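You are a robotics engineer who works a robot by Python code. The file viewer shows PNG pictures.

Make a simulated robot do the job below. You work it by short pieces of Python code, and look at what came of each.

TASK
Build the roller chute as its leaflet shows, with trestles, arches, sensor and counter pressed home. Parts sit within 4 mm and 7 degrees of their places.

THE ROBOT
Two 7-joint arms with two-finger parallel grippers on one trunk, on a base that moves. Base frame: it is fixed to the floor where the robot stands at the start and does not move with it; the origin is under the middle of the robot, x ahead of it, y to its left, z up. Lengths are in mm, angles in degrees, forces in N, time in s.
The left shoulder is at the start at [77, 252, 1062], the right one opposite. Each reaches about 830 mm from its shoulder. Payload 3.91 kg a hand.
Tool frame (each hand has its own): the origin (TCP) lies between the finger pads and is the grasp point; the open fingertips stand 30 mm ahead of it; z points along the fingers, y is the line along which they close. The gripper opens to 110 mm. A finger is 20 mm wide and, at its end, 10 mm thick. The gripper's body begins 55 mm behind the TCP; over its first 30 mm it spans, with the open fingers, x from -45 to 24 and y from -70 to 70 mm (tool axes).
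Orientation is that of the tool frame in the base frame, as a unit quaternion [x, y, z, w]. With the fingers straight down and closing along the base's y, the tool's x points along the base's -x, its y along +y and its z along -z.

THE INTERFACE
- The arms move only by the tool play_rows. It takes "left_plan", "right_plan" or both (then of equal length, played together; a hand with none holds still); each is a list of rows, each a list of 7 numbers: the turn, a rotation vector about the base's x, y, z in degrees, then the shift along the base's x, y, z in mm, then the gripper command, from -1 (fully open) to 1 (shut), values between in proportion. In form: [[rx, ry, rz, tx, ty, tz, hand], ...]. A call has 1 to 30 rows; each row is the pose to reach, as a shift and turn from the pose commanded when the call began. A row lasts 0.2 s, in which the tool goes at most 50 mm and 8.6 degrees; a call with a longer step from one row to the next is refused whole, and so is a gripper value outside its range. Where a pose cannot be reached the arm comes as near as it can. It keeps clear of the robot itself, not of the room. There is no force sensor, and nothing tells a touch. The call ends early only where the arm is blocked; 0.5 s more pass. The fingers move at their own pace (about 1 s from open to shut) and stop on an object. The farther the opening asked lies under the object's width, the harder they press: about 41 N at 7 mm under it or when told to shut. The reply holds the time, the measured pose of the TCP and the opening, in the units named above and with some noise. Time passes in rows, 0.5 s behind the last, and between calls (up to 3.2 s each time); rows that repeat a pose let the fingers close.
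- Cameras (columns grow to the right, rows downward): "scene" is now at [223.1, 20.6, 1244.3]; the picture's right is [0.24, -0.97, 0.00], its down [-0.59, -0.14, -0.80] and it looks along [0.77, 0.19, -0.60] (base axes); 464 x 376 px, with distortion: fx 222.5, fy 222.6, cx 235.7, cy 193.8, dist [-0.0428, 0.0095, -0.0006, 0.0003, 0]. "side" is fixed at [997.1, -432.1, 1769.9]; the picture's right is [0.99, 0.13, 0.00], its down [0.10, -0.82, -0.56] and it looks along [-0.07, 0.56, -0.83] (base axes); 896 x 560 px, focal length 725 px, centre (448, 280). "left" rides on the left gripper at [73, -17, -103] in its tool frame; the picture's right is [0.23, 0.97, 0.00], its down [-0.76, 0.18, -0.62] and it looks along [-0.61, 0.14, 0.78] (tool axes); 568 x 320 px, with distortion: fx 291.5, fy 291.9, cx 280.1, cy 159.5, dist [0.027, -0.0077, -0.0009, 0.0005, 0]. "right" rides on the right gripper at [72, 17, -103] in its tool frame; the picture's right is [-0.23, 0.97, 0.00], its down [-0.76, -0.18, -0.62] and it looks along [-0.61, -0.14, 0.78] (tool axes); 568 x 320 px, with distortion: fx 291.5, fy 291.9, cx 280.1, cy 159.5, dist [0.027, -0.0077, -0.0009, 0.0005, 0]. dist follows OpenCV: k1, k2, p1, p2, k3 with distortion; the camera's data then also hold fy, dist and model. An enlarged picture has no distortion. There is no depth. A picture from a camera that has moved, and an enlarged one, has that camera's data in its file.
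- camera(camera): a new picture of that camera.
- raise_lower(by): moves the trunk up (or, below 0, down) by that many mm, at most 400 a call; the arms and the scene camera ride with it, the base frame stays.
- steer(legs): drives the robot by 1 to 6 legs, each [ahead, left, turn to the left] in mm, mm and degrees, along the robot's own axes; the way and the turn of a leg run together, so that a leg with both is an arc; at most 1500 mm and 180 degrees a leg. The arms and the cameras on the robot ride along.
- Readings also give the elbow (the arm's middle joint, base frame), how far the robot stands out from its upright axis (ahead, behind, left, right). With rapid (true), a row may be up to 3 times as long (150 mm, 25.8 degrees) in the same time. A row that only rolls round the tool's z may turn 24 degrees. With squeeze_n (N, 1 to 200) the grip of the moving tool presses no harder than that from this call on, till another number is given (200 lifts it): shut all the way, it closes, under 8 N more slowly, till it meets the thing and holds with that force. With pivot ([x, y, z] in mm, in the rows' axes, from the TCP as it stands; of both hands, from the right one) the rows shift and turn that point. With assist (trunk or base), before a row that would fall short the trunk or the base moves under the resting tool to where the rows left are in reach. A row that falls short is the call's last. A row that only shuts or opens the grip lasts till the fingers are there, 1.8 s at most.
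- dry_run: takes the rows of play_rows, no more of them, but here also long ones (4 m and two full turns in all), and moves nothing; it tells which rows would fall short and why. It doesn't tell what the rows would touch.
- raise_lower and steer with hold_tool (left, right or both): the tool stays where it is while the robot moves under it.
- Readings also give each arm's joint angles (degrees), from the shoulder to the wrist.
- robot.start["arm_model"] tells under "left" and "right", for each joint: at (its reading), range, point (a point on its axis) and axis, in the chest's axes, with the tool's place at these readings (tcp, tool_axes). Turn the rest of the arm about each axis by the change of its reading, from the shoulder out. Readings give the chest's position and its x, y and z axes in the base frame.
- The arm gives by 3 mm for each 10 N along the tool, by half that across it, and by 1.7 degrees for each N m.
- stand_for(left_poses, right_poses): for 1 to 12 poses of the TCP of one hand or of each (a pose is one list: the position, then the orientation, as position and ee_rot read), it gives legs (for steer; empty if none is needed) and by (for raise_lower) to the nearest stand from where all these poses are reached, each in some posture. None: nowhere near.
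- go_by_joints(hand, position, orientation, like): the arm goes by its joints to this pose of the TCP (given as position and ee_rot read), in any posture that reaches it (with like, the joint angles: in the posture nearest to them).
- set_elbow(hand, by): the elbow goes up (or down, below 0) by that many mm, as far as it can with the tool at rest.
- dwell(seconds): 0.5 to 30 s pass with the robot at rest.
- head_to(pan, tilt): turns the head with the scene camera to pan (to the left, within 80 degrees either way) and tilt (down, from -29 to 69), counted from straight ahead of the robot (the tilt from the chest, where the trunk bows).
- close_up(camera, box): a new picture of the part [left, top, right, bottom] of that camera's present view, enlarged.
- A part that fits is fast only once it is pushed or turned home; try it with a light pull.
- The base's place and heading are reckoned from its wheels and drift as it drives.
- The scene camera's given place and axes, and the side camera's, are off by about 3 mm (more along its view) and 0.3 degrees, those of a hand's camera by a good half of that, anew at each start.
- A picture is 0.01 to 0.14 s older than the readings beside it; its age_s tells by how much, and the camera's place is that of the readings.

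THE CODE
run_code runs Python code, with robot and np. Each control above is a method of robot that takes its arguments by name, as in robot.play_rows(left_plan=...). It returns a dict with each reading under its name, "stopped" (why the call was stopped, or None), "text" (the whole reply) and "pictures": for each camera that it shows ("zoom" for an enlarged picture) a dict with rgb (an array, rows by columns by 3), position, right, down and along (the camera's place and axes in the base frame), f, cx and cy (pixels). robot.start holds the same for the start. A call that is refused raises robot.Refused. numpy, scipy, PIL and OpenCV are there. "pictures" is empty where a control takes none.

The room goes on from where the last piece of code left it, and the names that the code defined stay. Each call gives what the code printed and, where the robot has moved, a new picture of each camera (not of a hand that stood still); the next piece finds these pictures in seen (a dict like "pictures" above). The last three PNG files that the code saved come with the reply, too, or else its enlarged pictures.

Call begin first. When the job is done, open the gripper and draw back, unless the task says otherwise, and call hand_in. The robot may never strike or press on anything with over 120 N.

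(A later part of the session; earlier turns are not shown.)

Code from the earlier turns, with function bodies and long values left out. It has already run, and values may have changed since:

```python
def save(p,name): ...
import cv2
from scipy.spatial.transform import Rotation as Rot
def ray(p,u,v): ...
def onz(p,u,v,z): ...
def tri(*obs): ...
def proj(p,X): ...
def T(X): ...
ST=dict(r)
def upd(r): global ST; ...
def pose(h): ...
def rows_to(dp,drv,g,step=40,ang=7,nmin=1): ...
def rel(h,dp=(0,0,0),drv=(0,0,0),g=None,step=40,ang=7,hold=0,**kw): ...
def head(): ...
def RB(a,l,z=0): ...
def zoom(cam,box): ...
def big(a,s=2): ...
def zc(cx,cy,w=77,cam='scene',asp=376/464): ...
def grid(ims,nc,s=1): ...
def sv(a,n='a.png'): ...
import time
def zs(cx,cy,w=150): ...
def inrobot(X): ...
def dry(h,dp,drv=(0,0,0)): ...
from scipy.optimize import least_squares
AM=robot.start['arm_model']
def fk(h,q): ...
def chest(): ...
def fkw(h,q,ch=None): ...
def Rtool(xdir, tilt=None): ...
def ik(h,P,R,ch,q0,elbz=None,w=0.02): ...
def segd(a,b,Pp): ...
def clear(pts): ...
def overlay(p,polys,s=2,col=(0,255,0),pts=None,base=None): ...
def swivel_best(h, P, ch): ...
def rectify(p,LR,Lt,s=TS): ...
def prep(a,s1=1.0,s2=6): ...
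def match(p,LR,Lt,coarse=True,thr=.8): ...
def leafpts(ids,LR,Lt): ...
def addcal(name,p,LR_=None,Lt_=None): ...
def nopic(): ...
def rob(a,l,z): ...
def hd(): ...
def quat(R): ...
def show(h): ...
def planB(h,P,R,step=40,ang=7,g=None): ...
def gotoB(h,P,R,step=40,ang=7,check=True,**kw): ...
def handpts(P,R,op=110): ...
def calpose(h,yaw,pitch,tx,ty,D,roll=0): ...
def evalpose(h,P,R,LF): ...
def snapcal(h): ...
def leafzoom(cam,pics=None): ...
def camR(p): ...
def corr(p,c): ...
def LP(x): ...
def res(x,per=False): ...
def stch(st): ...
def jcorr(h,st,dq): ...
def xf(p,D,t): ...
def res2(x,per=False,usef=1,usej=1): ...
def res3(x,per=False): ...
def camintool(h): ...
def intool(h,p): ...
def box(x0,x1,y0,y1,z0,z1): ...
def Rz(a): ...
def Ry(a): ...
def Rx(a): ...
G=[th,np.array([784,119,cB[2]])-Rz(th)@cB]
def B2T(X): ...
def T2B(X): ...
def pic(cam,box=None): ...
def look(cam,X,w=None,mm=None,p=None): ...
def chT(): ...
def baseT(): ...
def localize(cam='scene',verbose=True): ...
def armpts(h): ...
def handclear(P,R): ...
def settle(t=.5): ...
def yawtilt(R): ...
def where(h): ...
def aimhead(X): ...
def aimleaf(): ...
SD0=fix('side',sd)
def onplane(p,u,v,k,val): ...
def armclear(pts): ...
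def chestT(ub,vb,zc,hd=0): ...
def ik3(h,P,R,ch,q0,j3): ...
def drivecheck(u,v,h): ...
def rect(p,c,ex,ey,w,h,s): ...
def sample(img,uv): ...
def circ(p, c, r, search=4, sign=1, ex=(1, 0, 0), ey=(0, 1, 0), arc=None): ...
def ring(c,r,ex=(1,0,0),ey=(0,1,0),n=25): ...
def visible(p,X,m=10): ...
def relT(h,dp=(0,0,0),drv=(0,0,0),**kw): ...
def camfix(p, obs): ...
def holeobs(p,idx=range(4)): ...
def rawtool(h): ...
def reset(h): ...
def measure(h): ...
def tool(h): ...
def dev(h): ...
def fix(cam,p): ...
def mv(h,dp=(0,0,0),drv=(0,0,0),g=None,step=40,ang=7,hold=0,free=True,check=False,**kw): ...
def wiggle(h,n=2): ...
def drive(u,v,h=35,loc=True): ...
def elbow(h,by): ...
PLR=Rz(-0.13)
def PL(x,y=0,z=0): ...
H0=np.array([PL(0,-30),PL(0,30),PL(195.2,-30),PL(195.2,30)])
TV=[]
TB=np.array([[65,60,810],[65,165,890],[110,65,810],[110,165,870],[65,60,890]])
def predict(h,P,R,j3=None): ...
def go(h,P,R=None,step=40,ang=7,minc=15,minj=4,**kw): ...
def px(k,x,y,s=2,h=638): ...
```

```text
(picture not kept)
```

```python
def Bx(x0,x1,y0,y1,z0,z1,edges=True): return ('box',np.array([min(x0,x1),min(y0,y1),min(z0,z1)],float),np.array([max(x0,x1),max(y0,y1),max(z0,z1)],float),edges)
def Cy(a,b,r,ends=(0,0)): return ('cyl',np.array(a,float),np.array(b,float),r,ends)
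def Rg(c,r,n=(0,0,1)): return ('ring',np.array(c,float),r,np.array(n,float))
def Ln(a,b): return ('line',np.array(a,float),np.array(b,float))
def perp(n):
    a=np.cross(n,[1,0,0] if abs(n[0])<.9 else [0,1,0]);a/=np.linalg.norm(a);return a,np.cross(n,a)
def samples(prims,cam,cnt=None,ds=2.0):
    X=[];Tn=[];cn=[];k=[0]
    def N(L,lo=2):
        n=cnt[k[0]] if cnt is not None else int(np.clip(L/ds,lo,40));k[0]+=1;cn.append(n);return n
    def line(a,b):
        L=np.linalg.norm(b-a);n=N(L);m=min(1.0,L/4)/L;t=np.linspace(m,1-m,n)[:,None];X.append(a+(b-a)*t);Tn.append(np.tile((b-a)/L,(n,1)))
    def rng(c,r,nn):
        a,b=perp(nn);n=N(2*np.pi*r,16);t=np.linspace(0,2*np.pi,n,endpoint=False)[:,None];X.append(c+r*(np.cos(t)*a+np.sin(t)*b));Tn.append(-np.sin(t)*a+np.cos(t)*b)
    for P in prims:
        if P[0]=='box' and P[3]:
            lh=np.array([P[1],P[2]])
            for ax in range(3):
                o=[i for i in range(3) if i!=ax]
                for i in(0,1):
                    for j in(0,1):
                        a=np.zeros(3);a[o[0]]=lh[i,o[0]];a[o[1]]=lh[j,o[1]];b=a.copy();a[ax]=lh[0,ax];b[ax]=lh[1,ax];line(a,b)
        elif P[0]=='cyl':
            _,a,b,r,ends=P;d=(b-a)/np.linalg.norm(b-a);w=cam-a;w=w-d*(w@d);D=np.linalg.norm(w);w/=D;s=np.cross(d,w);cs=min(r/D,.99)
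            for sg in(1,-1): o=r*(cs*w+sg*np.sqrt(1-cs*cs)*s);line(a+o,b+o)
            if ends[0]: rng(a,r,d)
            if ends[1]: rng(b,r,d)
        elif P[0]=='ring': rng(P[1],P[2],P[3])
        elif P[0]=='line': line(P[1],P[2])
    return np.vstack(X),np.vstack(Tn),cn
def occl(prims,X,cam,eps=.25):
    D=cam-X;hit=np.zeros(len(X),bool)
    for P in prims:
        if P[0]=='box':
            with np.errstate(divide='ignore',invalid='ignore'):
                t0=(P[1]+eps-X)/D;t1=(P[2]-eps-X)/D
            tn=np.nanmax(np.minimum(t0,t1),1);tf=np.nanmin(np.maximum(t0,t1),1);hit|=(tn<tf)&(tf>0)&(tn<1)
        elif P[0]=='cyl':
            _,a,b,r,_e=P;L=np.linalg.norm(b-a);d=(b-a)/L;w=X-a;wa=w@d;Da=D@d;wp=w-wa[:,None]*d;Dp=D-Da[:,None]*d
            A=(Dp*Dp).sum(1);B=(wp*Dp).sum(1);C=(wp*wp).sum(1)-(r-eps)**2;dis=B*B-A*C;sq=np.sqrt(np.maximum(dis,0))
            with np.errstate(divide='ignore',invalid='ignore'): s0=(eps-wa)/Da;s1=(L-eps-wa)/Da
            tn=np.maximum((-B-sq)/A,np.minimum(s0,s1));tf=np.minimum((-B+sq)/A,np.maximum(s0,s1));hit|=(dis>0)&(tn<tf)&(tf>0)
    return hit
def gripprims(op):
    L=[Bx(-46,27,-75,75,-120,-53,False)]
    for s in(1,-1): L+=[Bx(-11.5,11.5,s*(op/2-.3),s*(op/2+12),-60,31.5,False),Bx(-12,12,s*(op/2),s*(op/2+20),-60,5,False)]
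    return L
_fix2=fix
def fix(cam,p):
    q=_fix2(cam,p)
    if cam in('left','right'): q['op']=ST[cam+'_opening']
    return q
def vis_samples(p,prims,Pp,Rp,others=(),cnt=None):
    cam=Rp.T@(p['position']-Pp);X,Tn,cn=samples(prims,cam,cnt);v=~occl(prims,X,cam);W=X@Rp.T+Pp
    if 'P' in p: v&=~occl(gripprims(p.get('op',110)),(W-p['P'])@p['R'],p['R'].T@(p['position']-p['P']),0)
    for pr,P2,R2 in others: v&=~occl(pr,(W-P2)@R2,R2.T@(p['position']-P2),-.3)
    uv=proj(p,W);H,Wd=p['rgb'].shape[:2];v&=(uv[:,0]>3)&(uv[:,0]<Wd-4)&(uv[:,1]>3)&(uv[:,1]<H-4)&((W-p['position'])@p['along']>20)
    return W,Tn@Rp.T,v,cn
def gimg(p):
    if 'g' not in p: p['g']=cv2.GaussianBlur(np.log(p['rgb'].astype(np.float32)+12),(0,0),1.0)
    return p['g']
def fit(pics,model,P0,R0,sig=(5,5,5,3,3,5),dims=None,free=(),others=(),searches=(3,2,1.2,.8,.6),verbose=True):
    # sig: prior sigmas in the part's own axes (mm, deg)
    dims=dict(dims or {});x=np.zeros(6+len(free));sig=np.array(sig,float)
    def unpack(x):
        d=dict(dims);d.update({k:dims[k]+x[6+i] for i,k in enumerate(free)})
        return (model(**d) if callable(model) else model),P0+R0@x[:3],R0@Rot.from_rotvec(np.radians(x[3:6])).as_matrix(),d
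    for S in searches:
        pr,Pp,Rp,_=unpack(x);data=[]
        for p in pics:
            W,Tn,v,cn=vis_samples(p,pr,Pp,Rp,others)
            if v.sum()<3: continue
            uv=proj(p,W[v]);t=proj(p,W[v]+.1*Tn[v])-uv;t/=np.linalg.norm(t,axis=1)[:,None]+1e-9;n=np.stack([-t[:,1],t[:,0]],1)
            k=p['f']/((W[v]-p['position'])@p['along']);ss=np.linspace(-S,S,41)
            pos=uv[:,None]+n[:,None]*(ss[None,:,None]*k[:,None,None]);g=gimg(p);gr=0
            for o in(-2,0,2): gr=gr+sample(g,pos+n[:,None]*1.0+t[:,None]*o)-sample(g,pos-n[:,None]*1.0+t[:,None]*o)
            m=np.linalg.norm(gr,axis=2)/3;sc_=np.sqrt(m)*np.exp(-.35*(ss/S)**2);pk=np.zeros_like(m,bool);pk[:,1:-1]=(m[:,1:-1]>=m[:,:-2])&(m[:,1:-1]>=m[:,2:])
            j=(sc_*pk).argmax(1);I=np.arange(len(j));w=np.clip((m[I,j]-.03)/.25,0,1)*pk[I,j]
            data.append((p,v,cn,pos[I,j],n,k,w))
        def f(x):
            pr,Pp,Rp,_=unpack(x);o=[]
            for p,v,cn,e,n,k,w in data:
                X,_,_=samples(pr,Rp.T@(p['position']-Pp),cn);r=((proj(p,X[v]@Rp.T+Pp)-e)*n).sum(1)/k;c=max(S/4,.2)
                o.append(np.sqrt(w)*np.sign(r)*np.sqrt(np.log1p((r/c)**2))*.6)
            return np.concatenate(o+[x[:6]/sig,x[6:]/3])
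        t=least_squares(f,x,max_nfev=15,diff_step=None,x_scale=1.0);x=t.x
    pr,Pp,Rp,d=unpack(x)
    if verbose:
        r=np.concatenate([(((proj(p,samples(pr,Rp.T@(p['position']-Pp),cn)[0][v]@Rp.T+Pp)-e)*n).sum(1)/k)[w>.3] for p,v,cn,e,n,k,w in data])
        print('fit dx',x[:6].round(2),'n',len(r),'of',sum(dd[1].sum() for dd in data),'med %.2f'%np.median(np.abs(r)),'sd',np.sqrt(np.diag(np.linalg.inv(t.jac.T@t.jac)))[:6].round(2),{k:round(float(d[k]),2) for k in free})
    return Pp,Rp,d
def draw(p,objs,s=1.5,others=()):
    a=big(p['rgb'],s).copy()
    for i,(pr,Pp,Rp) in enumerate(objs):
        W,_,v,_=vis_samples(p,pr,Pp,Rp,[o for j,o in enumerate(objs) if j!=i]+list(others))
        for x in (proj(p,W[v])+.5)*s-.5: cv2.circle(a,(int(x[0]*16),int(x[1]*16)),16,[(0,255,0),(255,255,0),(0,255,255),(255,0,255)][i%4],-1,cv2.LINE_AA,4)
    return a
def trestle(hs=41,L=53,t=6,pi=37,ph=33,c0=21.5,c1=27.5,ch=17,bz=6,br=5,py=46.25,pl=9,pr=3,lr=3,ll=8,low=False):
    M=[Bx(-t,t,-L,L,0,hs),Cy((0,-pi,hs+bz),(0,pi,hs+bz),br)]
    for s in(1,-1):
        M+=[Bx(-t,t,s*pi,s*L,hs,hs+ph),Bx(-t,t,s*c0,s*c1,hs,hs+ch),Cy((0,s*py,hs+ph),(0,s*py,hs+ph+pl-1.5),pr),Rg((0,s*py,hs+ph+pl-1.2),pr-.1)]
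        if low: M+=[Cy((0,s*30,-ll+1),(0,s*30,0),lr)]
    return M
D0=dict(hs=41,L=53,t=6,pi=37,ph=33,c0=21.5,c1=27.5,ch=17,bz=6,br=5,py=46.25,pl=9,pr=3)
Pb,Rb=np.array([63.2,114.5,812]),Rz(-.5);Pr,Rr=np.array([113.2,114.4,812]),Rz(-.5)
t0=time.time()
Pb,Rb,Db=fit(TV,trestle,Pb,Rb,dims=D0,free=list(D0),searches=(2,1.5,1,.7))
Pr,Rr,Dr=fit(TV,trestle,Pr,Rr,dims={**Db,'hs':20.5},free=list(D0),others=[(trestle(**Db),Pb,Rb)],searches=(2,1.5,1,.7))
print(time.time()-t0,Pb,Pr)
sv(grid([draw(q,[(trestle(**Db),Pb,Rb),(trestle(**Dr),Pr,Rr)],2) for q in TV[1:]],1))
```

```text
fit dx [-0.46 -0.34 -2.83 -0.34  0.5   0.27] n 1216 of 1408 med 0.17 sd [0.05 0.06 0.18 0.06 0.05 0.03] {'hs': 43.78, 'L': 53.15, 't': 5.76, 'pi': 36.67, 'ph': 33.34, 'c0': 21.0, 'c1': 28.3, 'ch': 17.19, 'bz': 5.6, 'br': 5.29, 'py': 45.97, 'pl': 10.64, 'pr': 2.48}
fit dx [ 0.59  0.19 -1.01  0.31 -0.16  0.3 ] n 1218 of 1370 med 0.19 sd [0.04 0.05 0.14 0.07 0.06 0.03] {'hs': 20.54, 'L': 52.65, 't': 6.03, 'pi': 36.69, 'ph': 33.15, 'c0': 21.04, 'c1': 27.93, 'ch': 16.96, 'bz': 6.31, 'br': 5.25, 'py': 46.0, 'pl': 13.09, 'pr': 2.56}
20.29348373413086 [ 62.74 114.16 809.17] [113.8  114.59 810.99]
at 278 s; pictures: a.png
```

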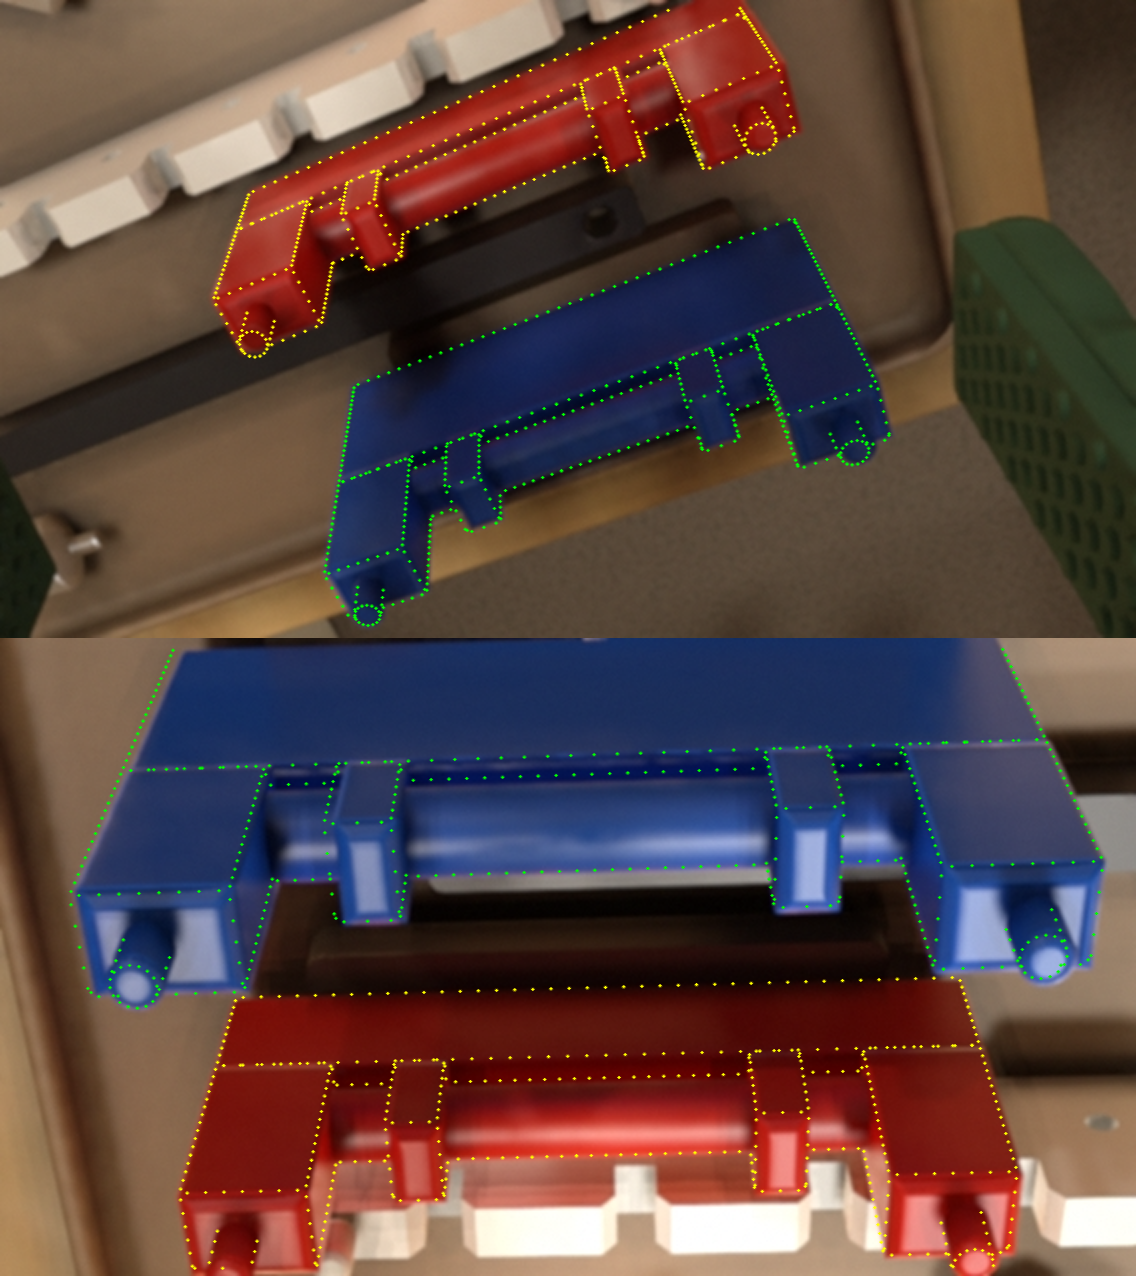

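```python
DB=dict(hs=42,L=52.7,t=6,pi=36.7,ph=33.2,c0=21,c1=28,ch=17,bz=6.2,br=5.25,py=46,pl=10,pr=2.55);DR={**DB,'hs':20.5}
MB,MR=trestle(**DB),trestle(**DR)
def gop(o): return 1-o/55
def grip(o,h='right',**kw): return mv(h,g=gop(o),hold=1,free=False,**kw)
def yawof(R): return np.degrees(np.arctan2(R[1,0],R[0,0]))
elbow('right',-20)
grip(32)
go('right',[62.7,114.2,945],Rtool(-90.2));wiggle('right',1);where('right')
p=look('right',[[62,61,811],[62,167,896],[62,61,896],[113,61,811]],mm=10)
Pb,Rb,_=fit([p],MB,np.array([62.7,114.2,811]),Rz(-.23),sig=(2,2,.5,.3,.3,1))
print(Pb,yawof(Rb));sv(draw(p,[(MB,Pb,Rb)],1.5))
```

```text
right [ 63.21 114.65 945.41] ypr [-90.02, -0.11, 0.07] open 32.0 q [107, 40, -126, 115, 84, -60, 109] elb [ 322.  175. 1291.] clr 118
fit dx [ 0.68  0.18 -0.1  -0.21  0.3  -0.45] n 281 of 412 med 0.10 sd [0.06 0.33 0.33 0.2  0.06 0.06] {}
[ 63.38 114.38 810.9 ] -0.6849139097836009
at 284 s; pictures: scene, right, side, a.png
```

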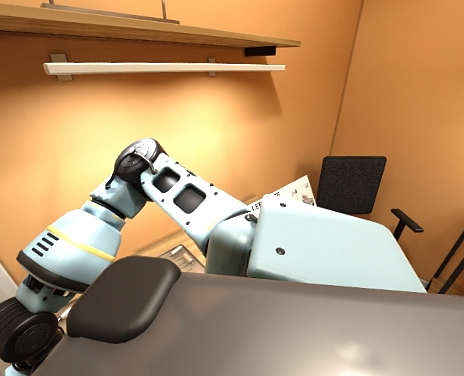

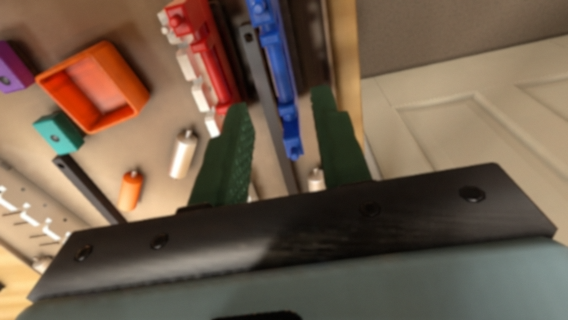

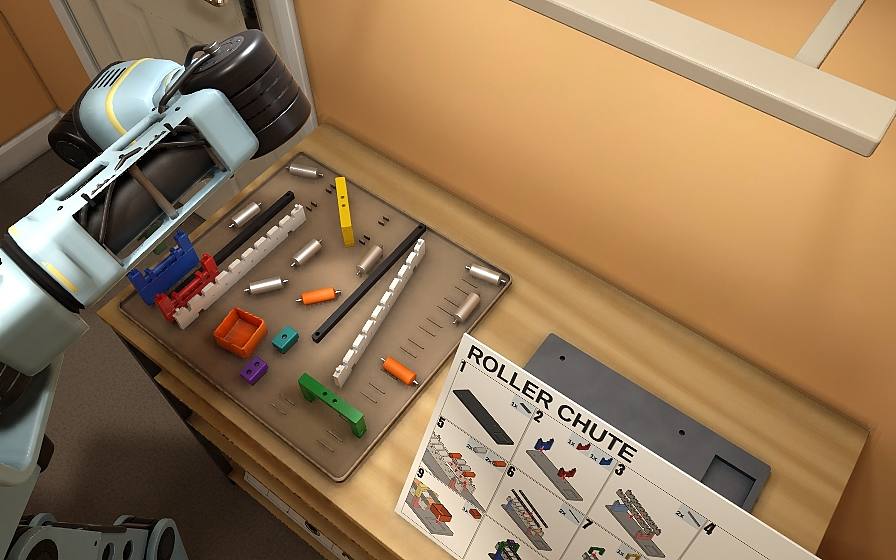

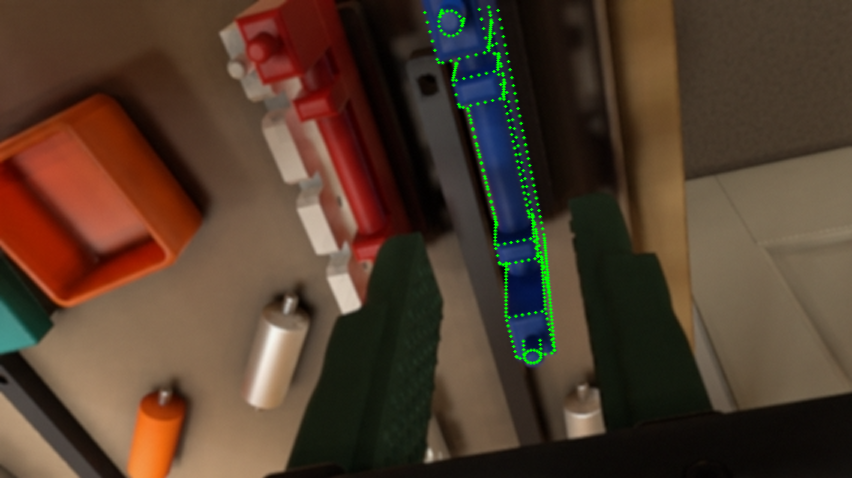

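```python
def inhand(p):
    q=dict(p);Pc,Rc=camintool('right');q['position']=Pc;q['right'],q['down'],q['along']=Rc.T;q['P']=np.zeros(3);q['R']=np.eye(3);return q
def totool(Pp,Rp): P,R=tool('right');return R.T@(Pp-P),R.T@Rp
def fromtool(Ph,Rh): P,R=tool('right');return P+R@Ph,R@Rh
def close(sq=45):
    mv('right',g=1,hold=2,free=False,squeeze_n=sq);settle();print('closed: opening',ST['right_opening'],'dev',*dev('right'))
go('right',[63.8,114.3,863],Rtool(-90.5),step=20)
print('dev',*dev('right'))
close(20);close(200)
HB=totool(Pb,Rb)
mv('right',[0,0,12],step=4);print('dev',*dev('right'))
mv('right',[0,0,70],step=20);print(ST['right_opening'])
ph=[inhand(pic('right',b)) for b in([200,0,380,101],[200,85,380,186])]
print(HB[0],yawtilt(HB[1]))
HB=fit(ph,MB,*HB,sig=(1.5,1.5,1.5,1,1,1))[:2];print(HB[0],HB[1].round(3).tolist())
sv(grid([draw(q,[(MB,*HB)],1.4) for q in ph],2))
```

```text
dev [ 0.15  0.05 -0.08] [0.06 0.1  0.06]
closed: opening 11.5 dev [ 0.13  0.11 -0.02] [0.08 0.09 0.06]
closed: opening 10.9 dev [0.13 0.11 0.03] [0.07 0.09 0.06]
dev [-0.45  0.52  0.15] [0.02 0.13 0.  ]
10.9
[ 0.    0.46 52.05] [-89.77  -0.23  -0.25]
fit dx [-0.31 -0.27  2.67  0.61 -0.5   0.24] n 253 of 283 med 0.10 sd [0.09 0.17 0.36 0.16 0.09 0.14] {}
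[ 0.26  0.76 49.38] [[-0.0, -1.0, 0.006], [-1.0, 0.0, 0.005], [-0.005, -0.006, -1.0]]
at 294 s; pictures: scene, right, side, a.png
```

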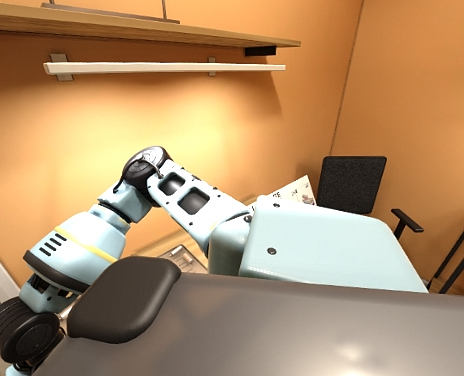

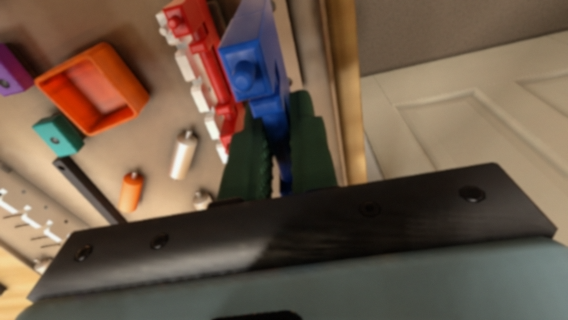

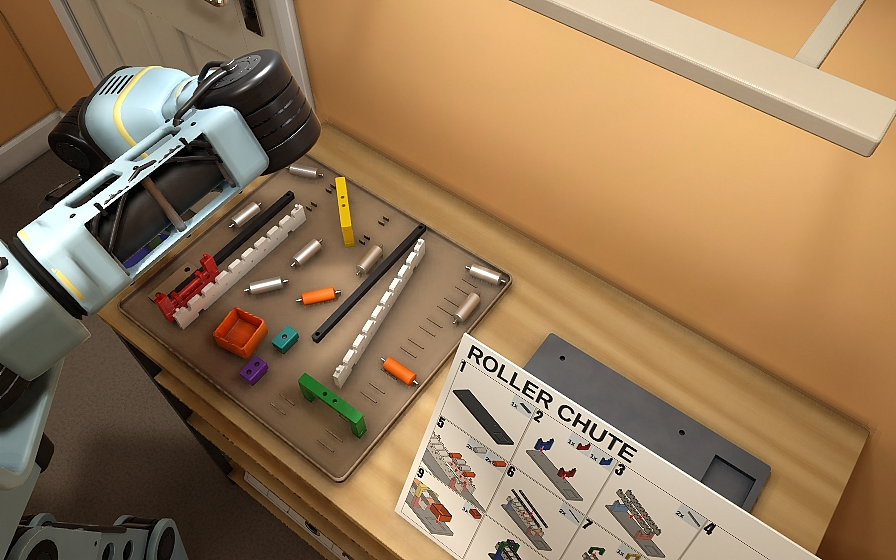

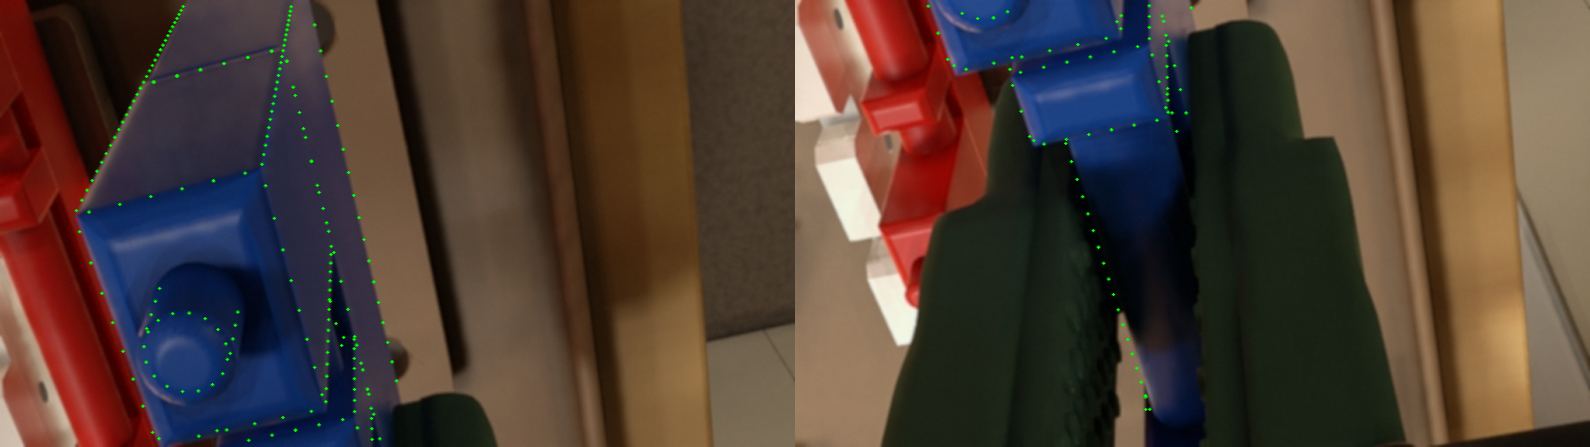

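```python
HB=(np.array([.1,.7,52.0]),Rtool(-90).T)
def carry(R=None,z=1000):
    P,R0=tool('right');b=baseT()
    if P[2]<z-5: go('right',[P[0],P[1],z])
    go('right',[b[0]+15,335,z],R)
def platefix(idx=range(4),apply=True):
    p=pic('right');ob=holeobs(p,idx)
    if not ob: print('no holes');return None
    d=np.array([onz(q,*uv,X[2])-X for q,uv,X in ob]);print('holes off',d[:,:2].round(2).tolist())
    if apply: G[1]=G[1]-np.r_[d.mean(0)[:2],0]
    return d
carry(Rtool(-90));where('right')
drive(760,-300);where('right')
go('right',[700,322,935],Rtool(-90.13));wiggle('right',1);where('right');platefix(apply=False)
nopic()
```

```text
right [128.   335.24 999.83] ypr [-90.01, 0.1, 0.07] open 10.9 q [106, 50, -117, 80, 100, -71, 62] elb [ 373.  172. 1284.] clr 126
loc 127 [8.79, 0.09, -0.05, -0.0, 0.0, 0.61] px 0.07 base [ 756.33 -301.12   35.11]
right [ 774.6   336.45 1000.69] ypr [-90.06, 0.22, 0.15] open 10.9 q [106, 50, -117, 80, 100, -71, 62] elb [1019.  172. 1283.] clr 116
right [700.02 321.78 934.8 ] ypr [-90.11, 0.15, 0.09] open 10.9 q [96, 37, -115, 69, 99, -66, 66] elb [ 946.  177. 1243.] clr 65
holes off [[0.28, 0.71], [0.2, 0.28], [0.29, 0.36]]
at 310 s; pictures: scene, right, left, side, n.png
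```

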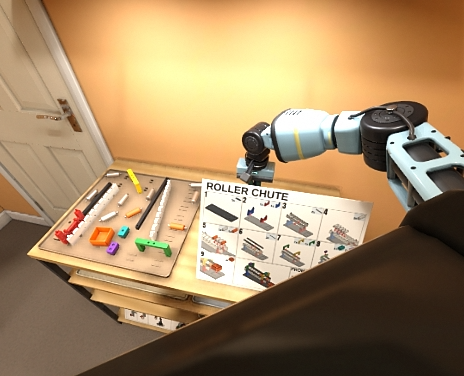

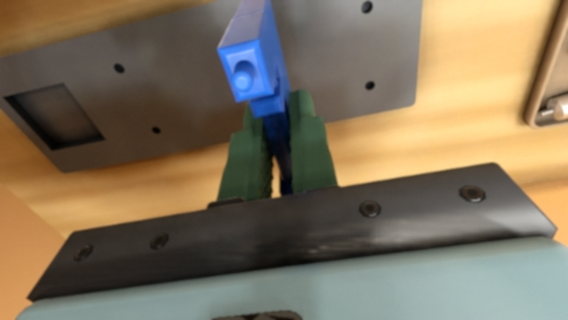

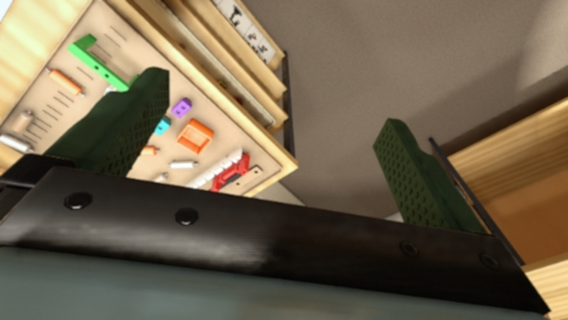

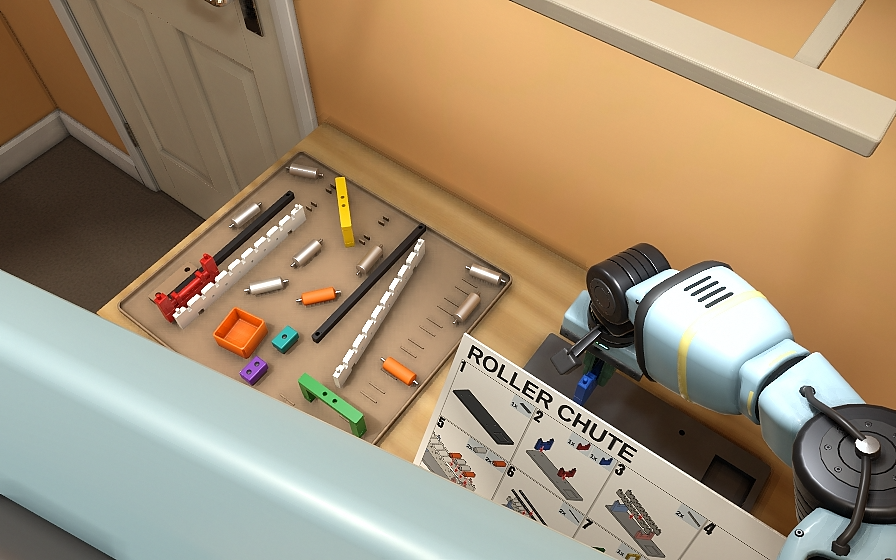

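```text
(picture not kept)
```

```python
def toolfor(Pp,Rp,H):
    R=Rp@H[1].T;return Pp-R@H[0],R
def setj3(target,h='right'):
    for _ in range(3):
        q=np.array(ST[h+'_joint angles'])
        if abs(q[2]-target)<3: break
        P,R=tool(h);q2,e=ik3(h,P,R,chT(),q,target);dz=fkw(h,q2,chT())[2][3][2]-armpts(h)[3][2]
        if armclear(fkw(h,q2,chT())[2])<20: print('setj3 refused');break
        elbow(h,float(dz))
setj3(-130);where('right')
Pt,Rt=toolfor(PL(0),PLR,HB);print(Pt,predict('right',Pt,Rt))
go('right',Pt+[26,0,20],Rt);wiggle('right',2);where('right')
platefix([0,1])
p=look('right',H0[:2],mm=50);sv(overlay(p,[ring(x,4) for x in H0[:2]],1.5))
```

```text
right [700.3  321.28 934.95] ypr [-90.11, 0.13, 0.13] open 10.9 q [104, 33, -130, 69, 110, -59, 64] elb [ 927.  176. 1274.] clr 73
[633.9 335.2 864.2] (array([  89.11,   15.24, -130.  ,   37.5 ,  121.32,  -59.54,   51.38]), np.float64(25.891368117404312), np.float64(17.0), np.float64(7.454007382738483e-13))
right [658.72 335.55 884.21] ypr [-90.1, -0.15, -0.27] open 10.9 q [91, 24, -120, 50, 109, -62, 57] elb [ 876.  163. 1211.] clr 42
holes off [[0.41, 0.64], [0.5, 0.76]]
at 317 s; pictures: scene, right, side, a.png
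```

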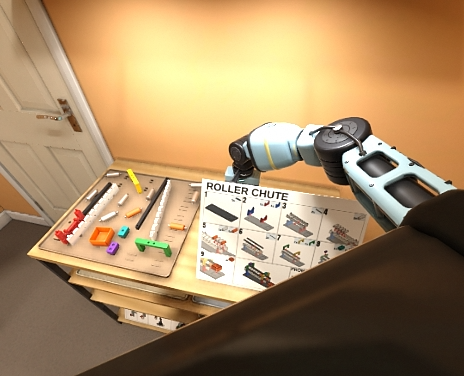

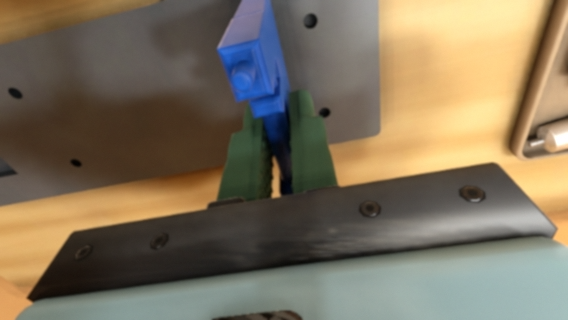

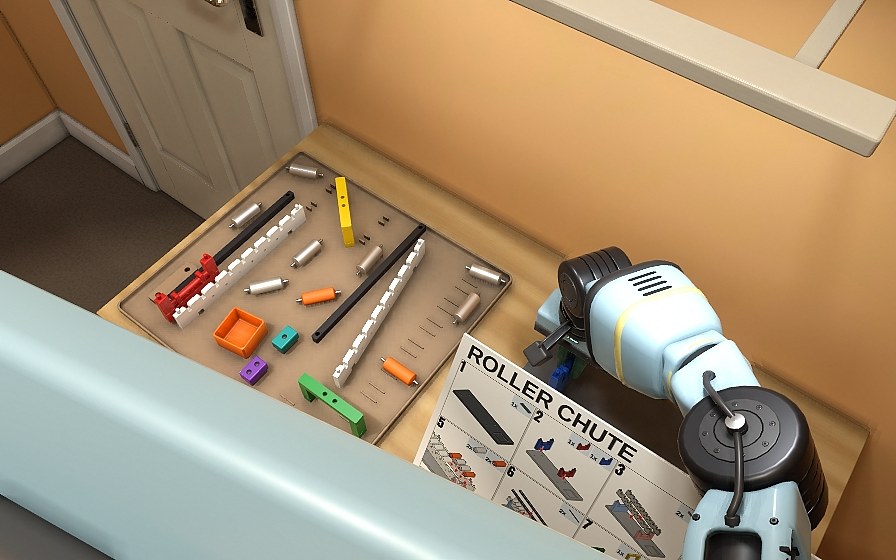

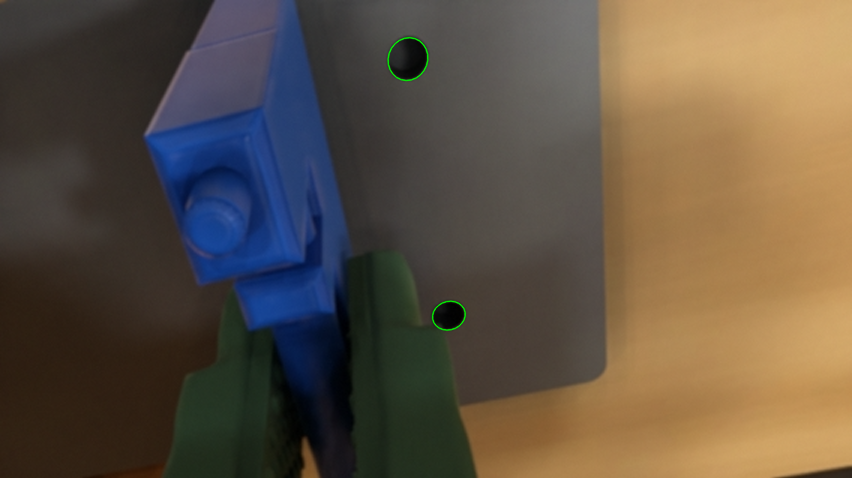

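```python
setj3(-135);wiggle('right',1);platefix([0,1])
Pt,Rt=toolfor(PL(0),PLR,HB)
go('right',Pt+[0,0,14],Rt,step=10);where('right')
def descend(zt,dz=1.5,lim=1.6,h='right',d=(0,0,-1)):
    d=np.array(d,float);log=[]
    while True:
        rem=(tool(h)[0][2]-zt)/-d[2]
        if rem<.05: break
        mv(h,d*min(dz,rem),free=False);dp,dr=dev(h);log.append('%.1f:(%.1f %.1f %.1f|%.1f %.1f)'%(tool(h)[0][2]-zt,*dp,*dr[:2]))
        if dp[2]>lim: print(' '.join(log));print('CONTACT',dp,dr);return False
    print(' '.join(log));return True
descend(Pt[2]+1,2);where('right')
nopic()
```

```text
holes off [[0.13, -0.17], [0.21, -0.0]]
right [633.81 334.99 878.47] ypr [-90.11, -0.08, 0.04] open 10.9 q [89, 17, -125, 40, 116, -62, 53] elb [ 839.  147. 1204.] clr 33
11.3:(-0.2 0.4 -0.5|-0.0 -0.2) 9.3:(0.2 0.4 0.5|-0.1 -0.2) 7.3:(1.6 0.4 -0.1|-0.0 -0.1) 5.3:(-0.4 0.6 0.1|-0.0 -0.1) 3.3:(0.2 -0.0 -0.1|0.1 -0.1) 1.3:(-0.3 1.1 -0.5|0.1 0.0) 0.0:(-0.3 0.3 0.1|0.0 -0.1)
right [633.81 334.99 865.2 ] ypr [-90.11, -0.08, 0.04] open 10.9 q [87, 16, -124, 37, 116, -62, 52] elb [ 832.  142. 1192.] clr 24
at 331 s; pictures: scene, right, side, n.png
```

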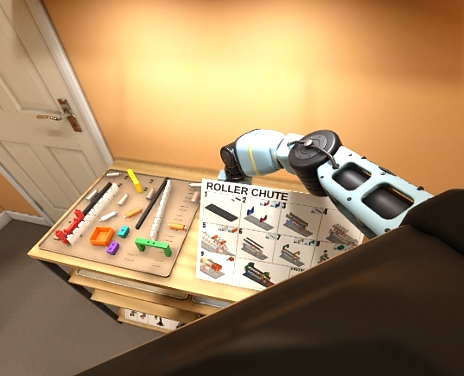

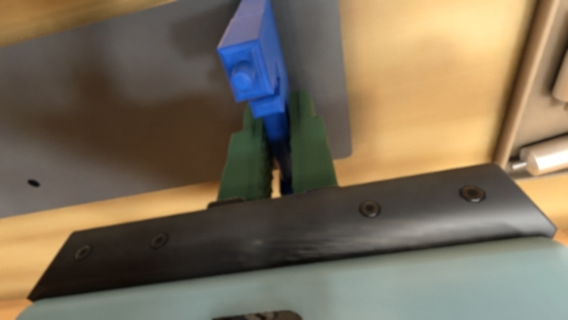

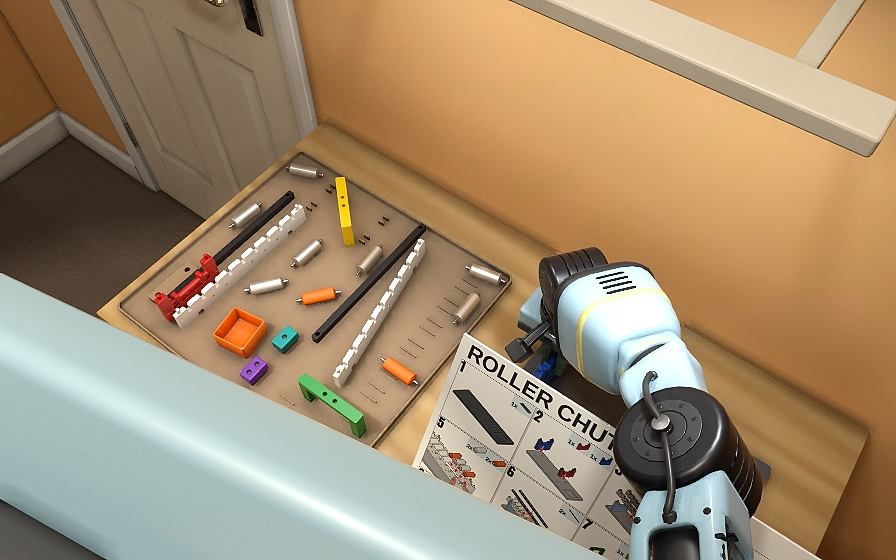

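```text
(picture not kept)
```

```python
def slipref(box=[200,0,380,101]): return inhand(pic('right',box))
def flow(a,b,X,w=28):
    uv=proj(a,X)[0].round().astype(int);A=cv2.cvtColor(a['rgb'],cv2.COLOR_RGB2GRAY).astype(np.float32);B=cv2.cvtColor(b['rgb'],cv2.COLOR_RGB2GRAY).astype(np.float32)
    x0,y0=max(uv[0]-w,0),max(uv[1]-w,0);c=cv2.matchTemplate(B,A[y0:uv[1]+w,x0:uv[0]+w],cv2.TM_CCOEFF_NORMED);j,k=np.unravel_index(c.argmax(),c.shape)
    return np.array([k-x0,j-y0])*((np.array(X)-a['position'])@a['along'])/a['f'],round(float(c.max()),2)
pk=HB[0]+HB[1]@[0,-46,42+33+5];s0=slipref()
print(flow(ph[0],s0,pk))
for i in range(6):
    mv('right',[0,0,-1.5],free=False);print('%.1f'%(tool('right')[0][2]-Pt[2]),*dev('right'),*flow(s0,slipref(),pk))
nopic()
```

```text
(array([-6.97,  1.85]), 0.86)
-0.5 [ 0.06  0.21 -0.45] [ 0.07 -0.13 -0.03] [0. 0.] 0.99
-2.0 [-0.02  0.11  0.88] [ 0.18 -0.15 -0.07] [0. 0.] 0.99
-3.5 [-0.06 -0.24  2.95] [ 0.25  0.04 -0.02] [0. 0.] 0.99
-5.0 [-0.05 -0.24  4.45] [ 0.25  0.03 -0.02] [-0.09  0.  ] 0.99
-6.5 [-0.07 -0.24  5.95] [ 0.25  0.04 -0.02] [-0.09  0.  ] 0.99
-8.0 [-0.06 -0.24  7.45] [ 0.24  0.04 -0.02] [-0.09  0.  ] 0.99
at 337 s; pictures: scene, side, n.png
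```

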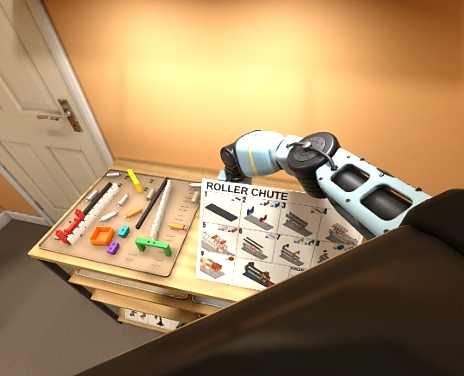

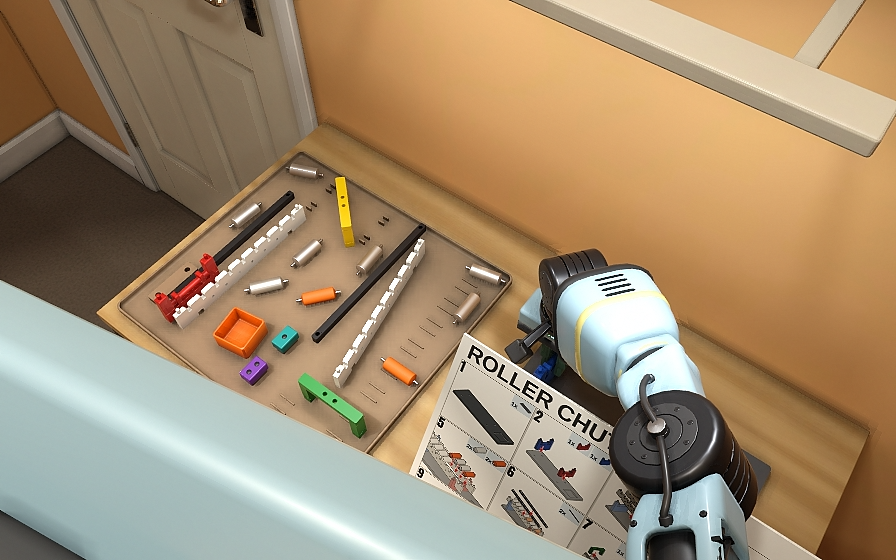

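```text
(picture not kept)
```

```python
def absz(): return B2T(rawtool('right')[0])[2]
def platez():
    # height of the hand over the plate, from a visible hole
    p=pic('right');return [np.round(onz(q,*uv,X[2])-X,2)[:2].tolist() for q,uv,X in holeobs(p)]
mv('right',[0,0,6.5],free=False,step=2)
for i in range(5):
    print('%.1f'%(tool('right')[0][2]-Pt[2]),*dev('right'),'abs %.2f'%(absz()-Pt[2]),*flow(s0,slipref(),pk),platez())
    if i<4: mv('right',[0,0,.8],free=False)
nopic()
```

```text
-1.5 [-0.   -0.19  0.94] [ 0.25  0.07 -0.01] abs -0.56 [0. 0.] 0.98 [[-0.74, -0.69]]
-0.7 [-0.01 -0.19  0.14] [ 0.25  0.07 -0.01] abs -0.56 [0. 0.] 0.98 [[0.33, -0.18]]
0.1 [-0.01 -0.19 -0.66] [ 0.25  0.08 -0.01] abs -0.56 [0. 0.] 0.98 [[1.41, 0.34]]
0.9 [-0.01 -0.19 -1.46] [ 0.25  0.07 -0.01] abs -0.56 [0. 0.] 0.98 [[2.54, 0.89]]
1.7 [-0.01 -0.19 -2.21] [ 0.25  0.08 -0.  ] abs -0.51 [0. 0.] 0.98 [[3.62, 1.42]]
at 342 s; pictures: scene, side, n.png
```

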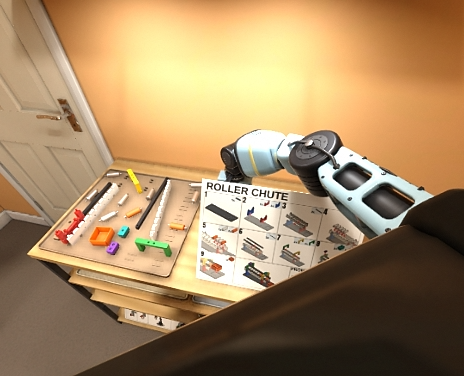

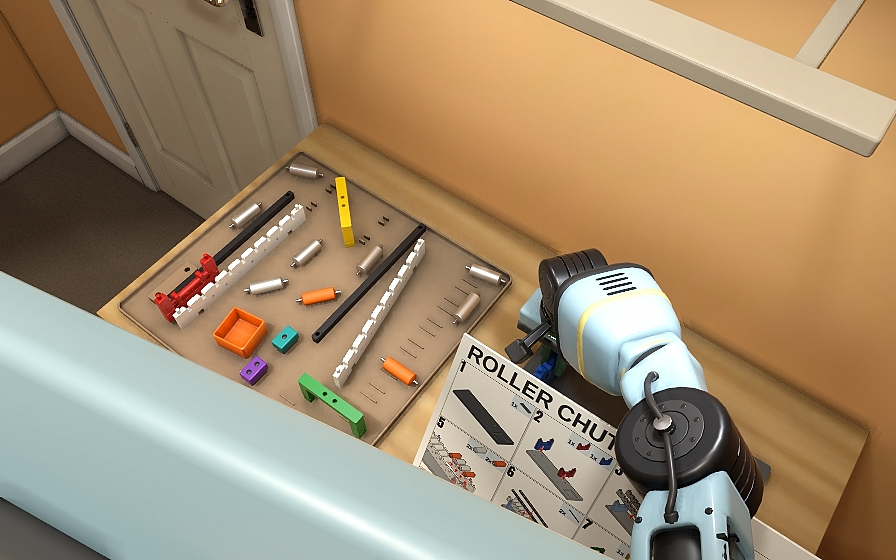

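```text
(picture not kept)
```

```python
mv('right',[0,0,-2.2],free=False);grip(32)
mv('right',[0,0,85],step=20);where('right')
go('right',[690,335,960],Rtool(-10));wiggle('right',1)
grip(80)
p=look('right',[PL(0,-53,0),PL(0,53,0),PL(0,-53,85),PL(0,53,85)],mm=15)
Pq,Rq,_=fit([p],MB,PL(0),PLR,sig=(2,2,2,1,1,1));print(Pq-PL(0))
sv(np.vstack([big(p['rgb'],1.5),draw(p,[(MB,PL(0),PLR)],1.5)]))
```

```text
right [633.69 335.24 948.38] ypr [-90.14, 0.04, -0.01] open 31.8 q [97, 23, -120, 51, 110, -68, 59] elb [ 867.  163. 1247.] clr 78
fit dx [ 0.06 -1.47 -0.27 -0.77 -0.76  0.25] n 365 of 397 med 0.11 sd [0.13 0.13 0.22 0.12 0.09 0.1 ] {}
[ 0.06 -1.47 -0.27]
at 353 s; pictures: scene, right, side, a.png
```

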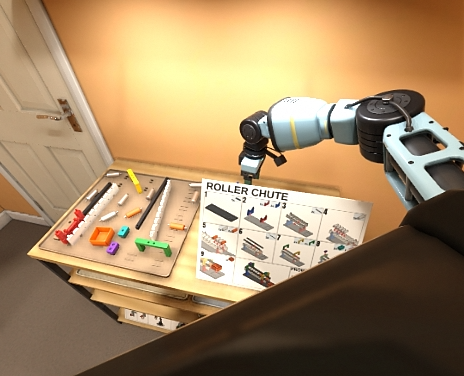

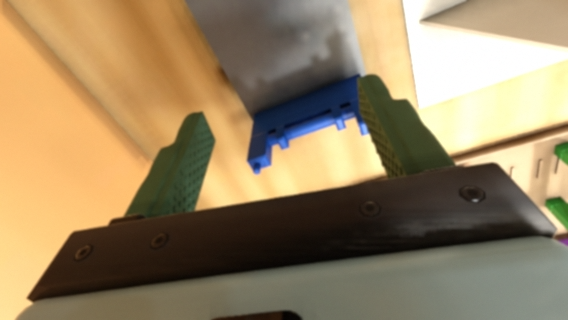

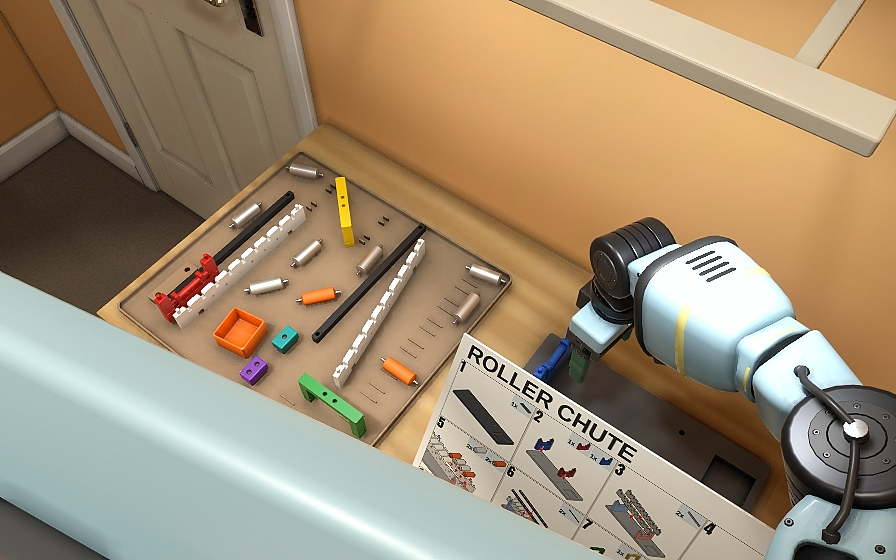

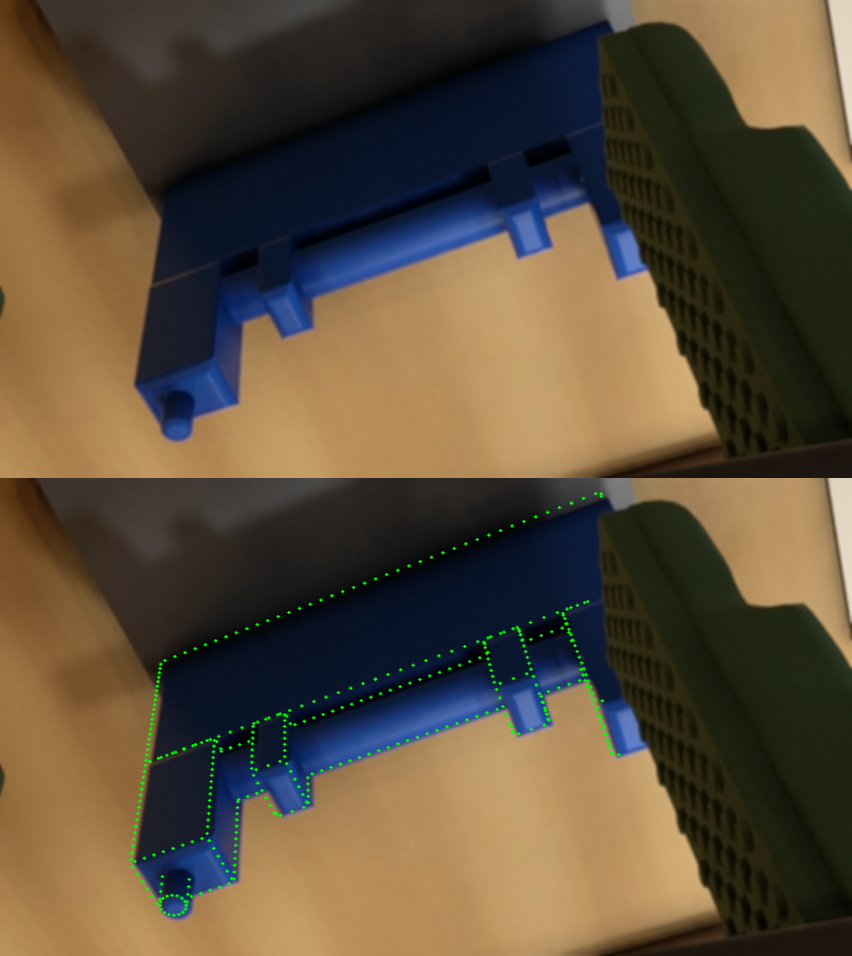

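```python
go('right',[760,335,1000],Rtool(-90));carry(Rtool(-90));grip(110)
drive(150,-303)
RV=[]
for P,yw,XX in[((135,60,975),-90,[[110,60,800],[135,200,850]]),((160,130,960),-5,[[135,55,800],[135,205,850],[105,55,870]]),((160,270,960),-5,[[135,190,800],[135,345,850]])]:
    go('right',P,Rtool(yw));wiggle('right',1);RV.append(look('right',XX,mm=15))
where('right')
sv(grid([q['rgb'] for q in RV],1,2))
```

```text
Traceback (most recent call last):
  File "code42", line 57, in drive
    _drive2(u,v,h,loc);reset('left');reset('right')
    ~~~~~~~^^^^^^^^^^^
  File "code39", line 15, in drive
    _drive(u,v,h,loc)
    ~~~~~~^^^^^^^^^^^
  File "code29", line 91, in drive
    if loc: aimleaf();localize()
                      ~~~~~~~~^^
  File "code29", line 44, in localize
    if len(ids)<12: raise RuntimeError('few matches %d'%len(ids))
                    ^^^^^^^^^^^^^^^^^^^^^^^^^^^^^^^^^^^^^^^^^^^^^
RuntimeError: few matches 0
at 366 s; pictures: scene, right, left, side, 947_zoom.png
```

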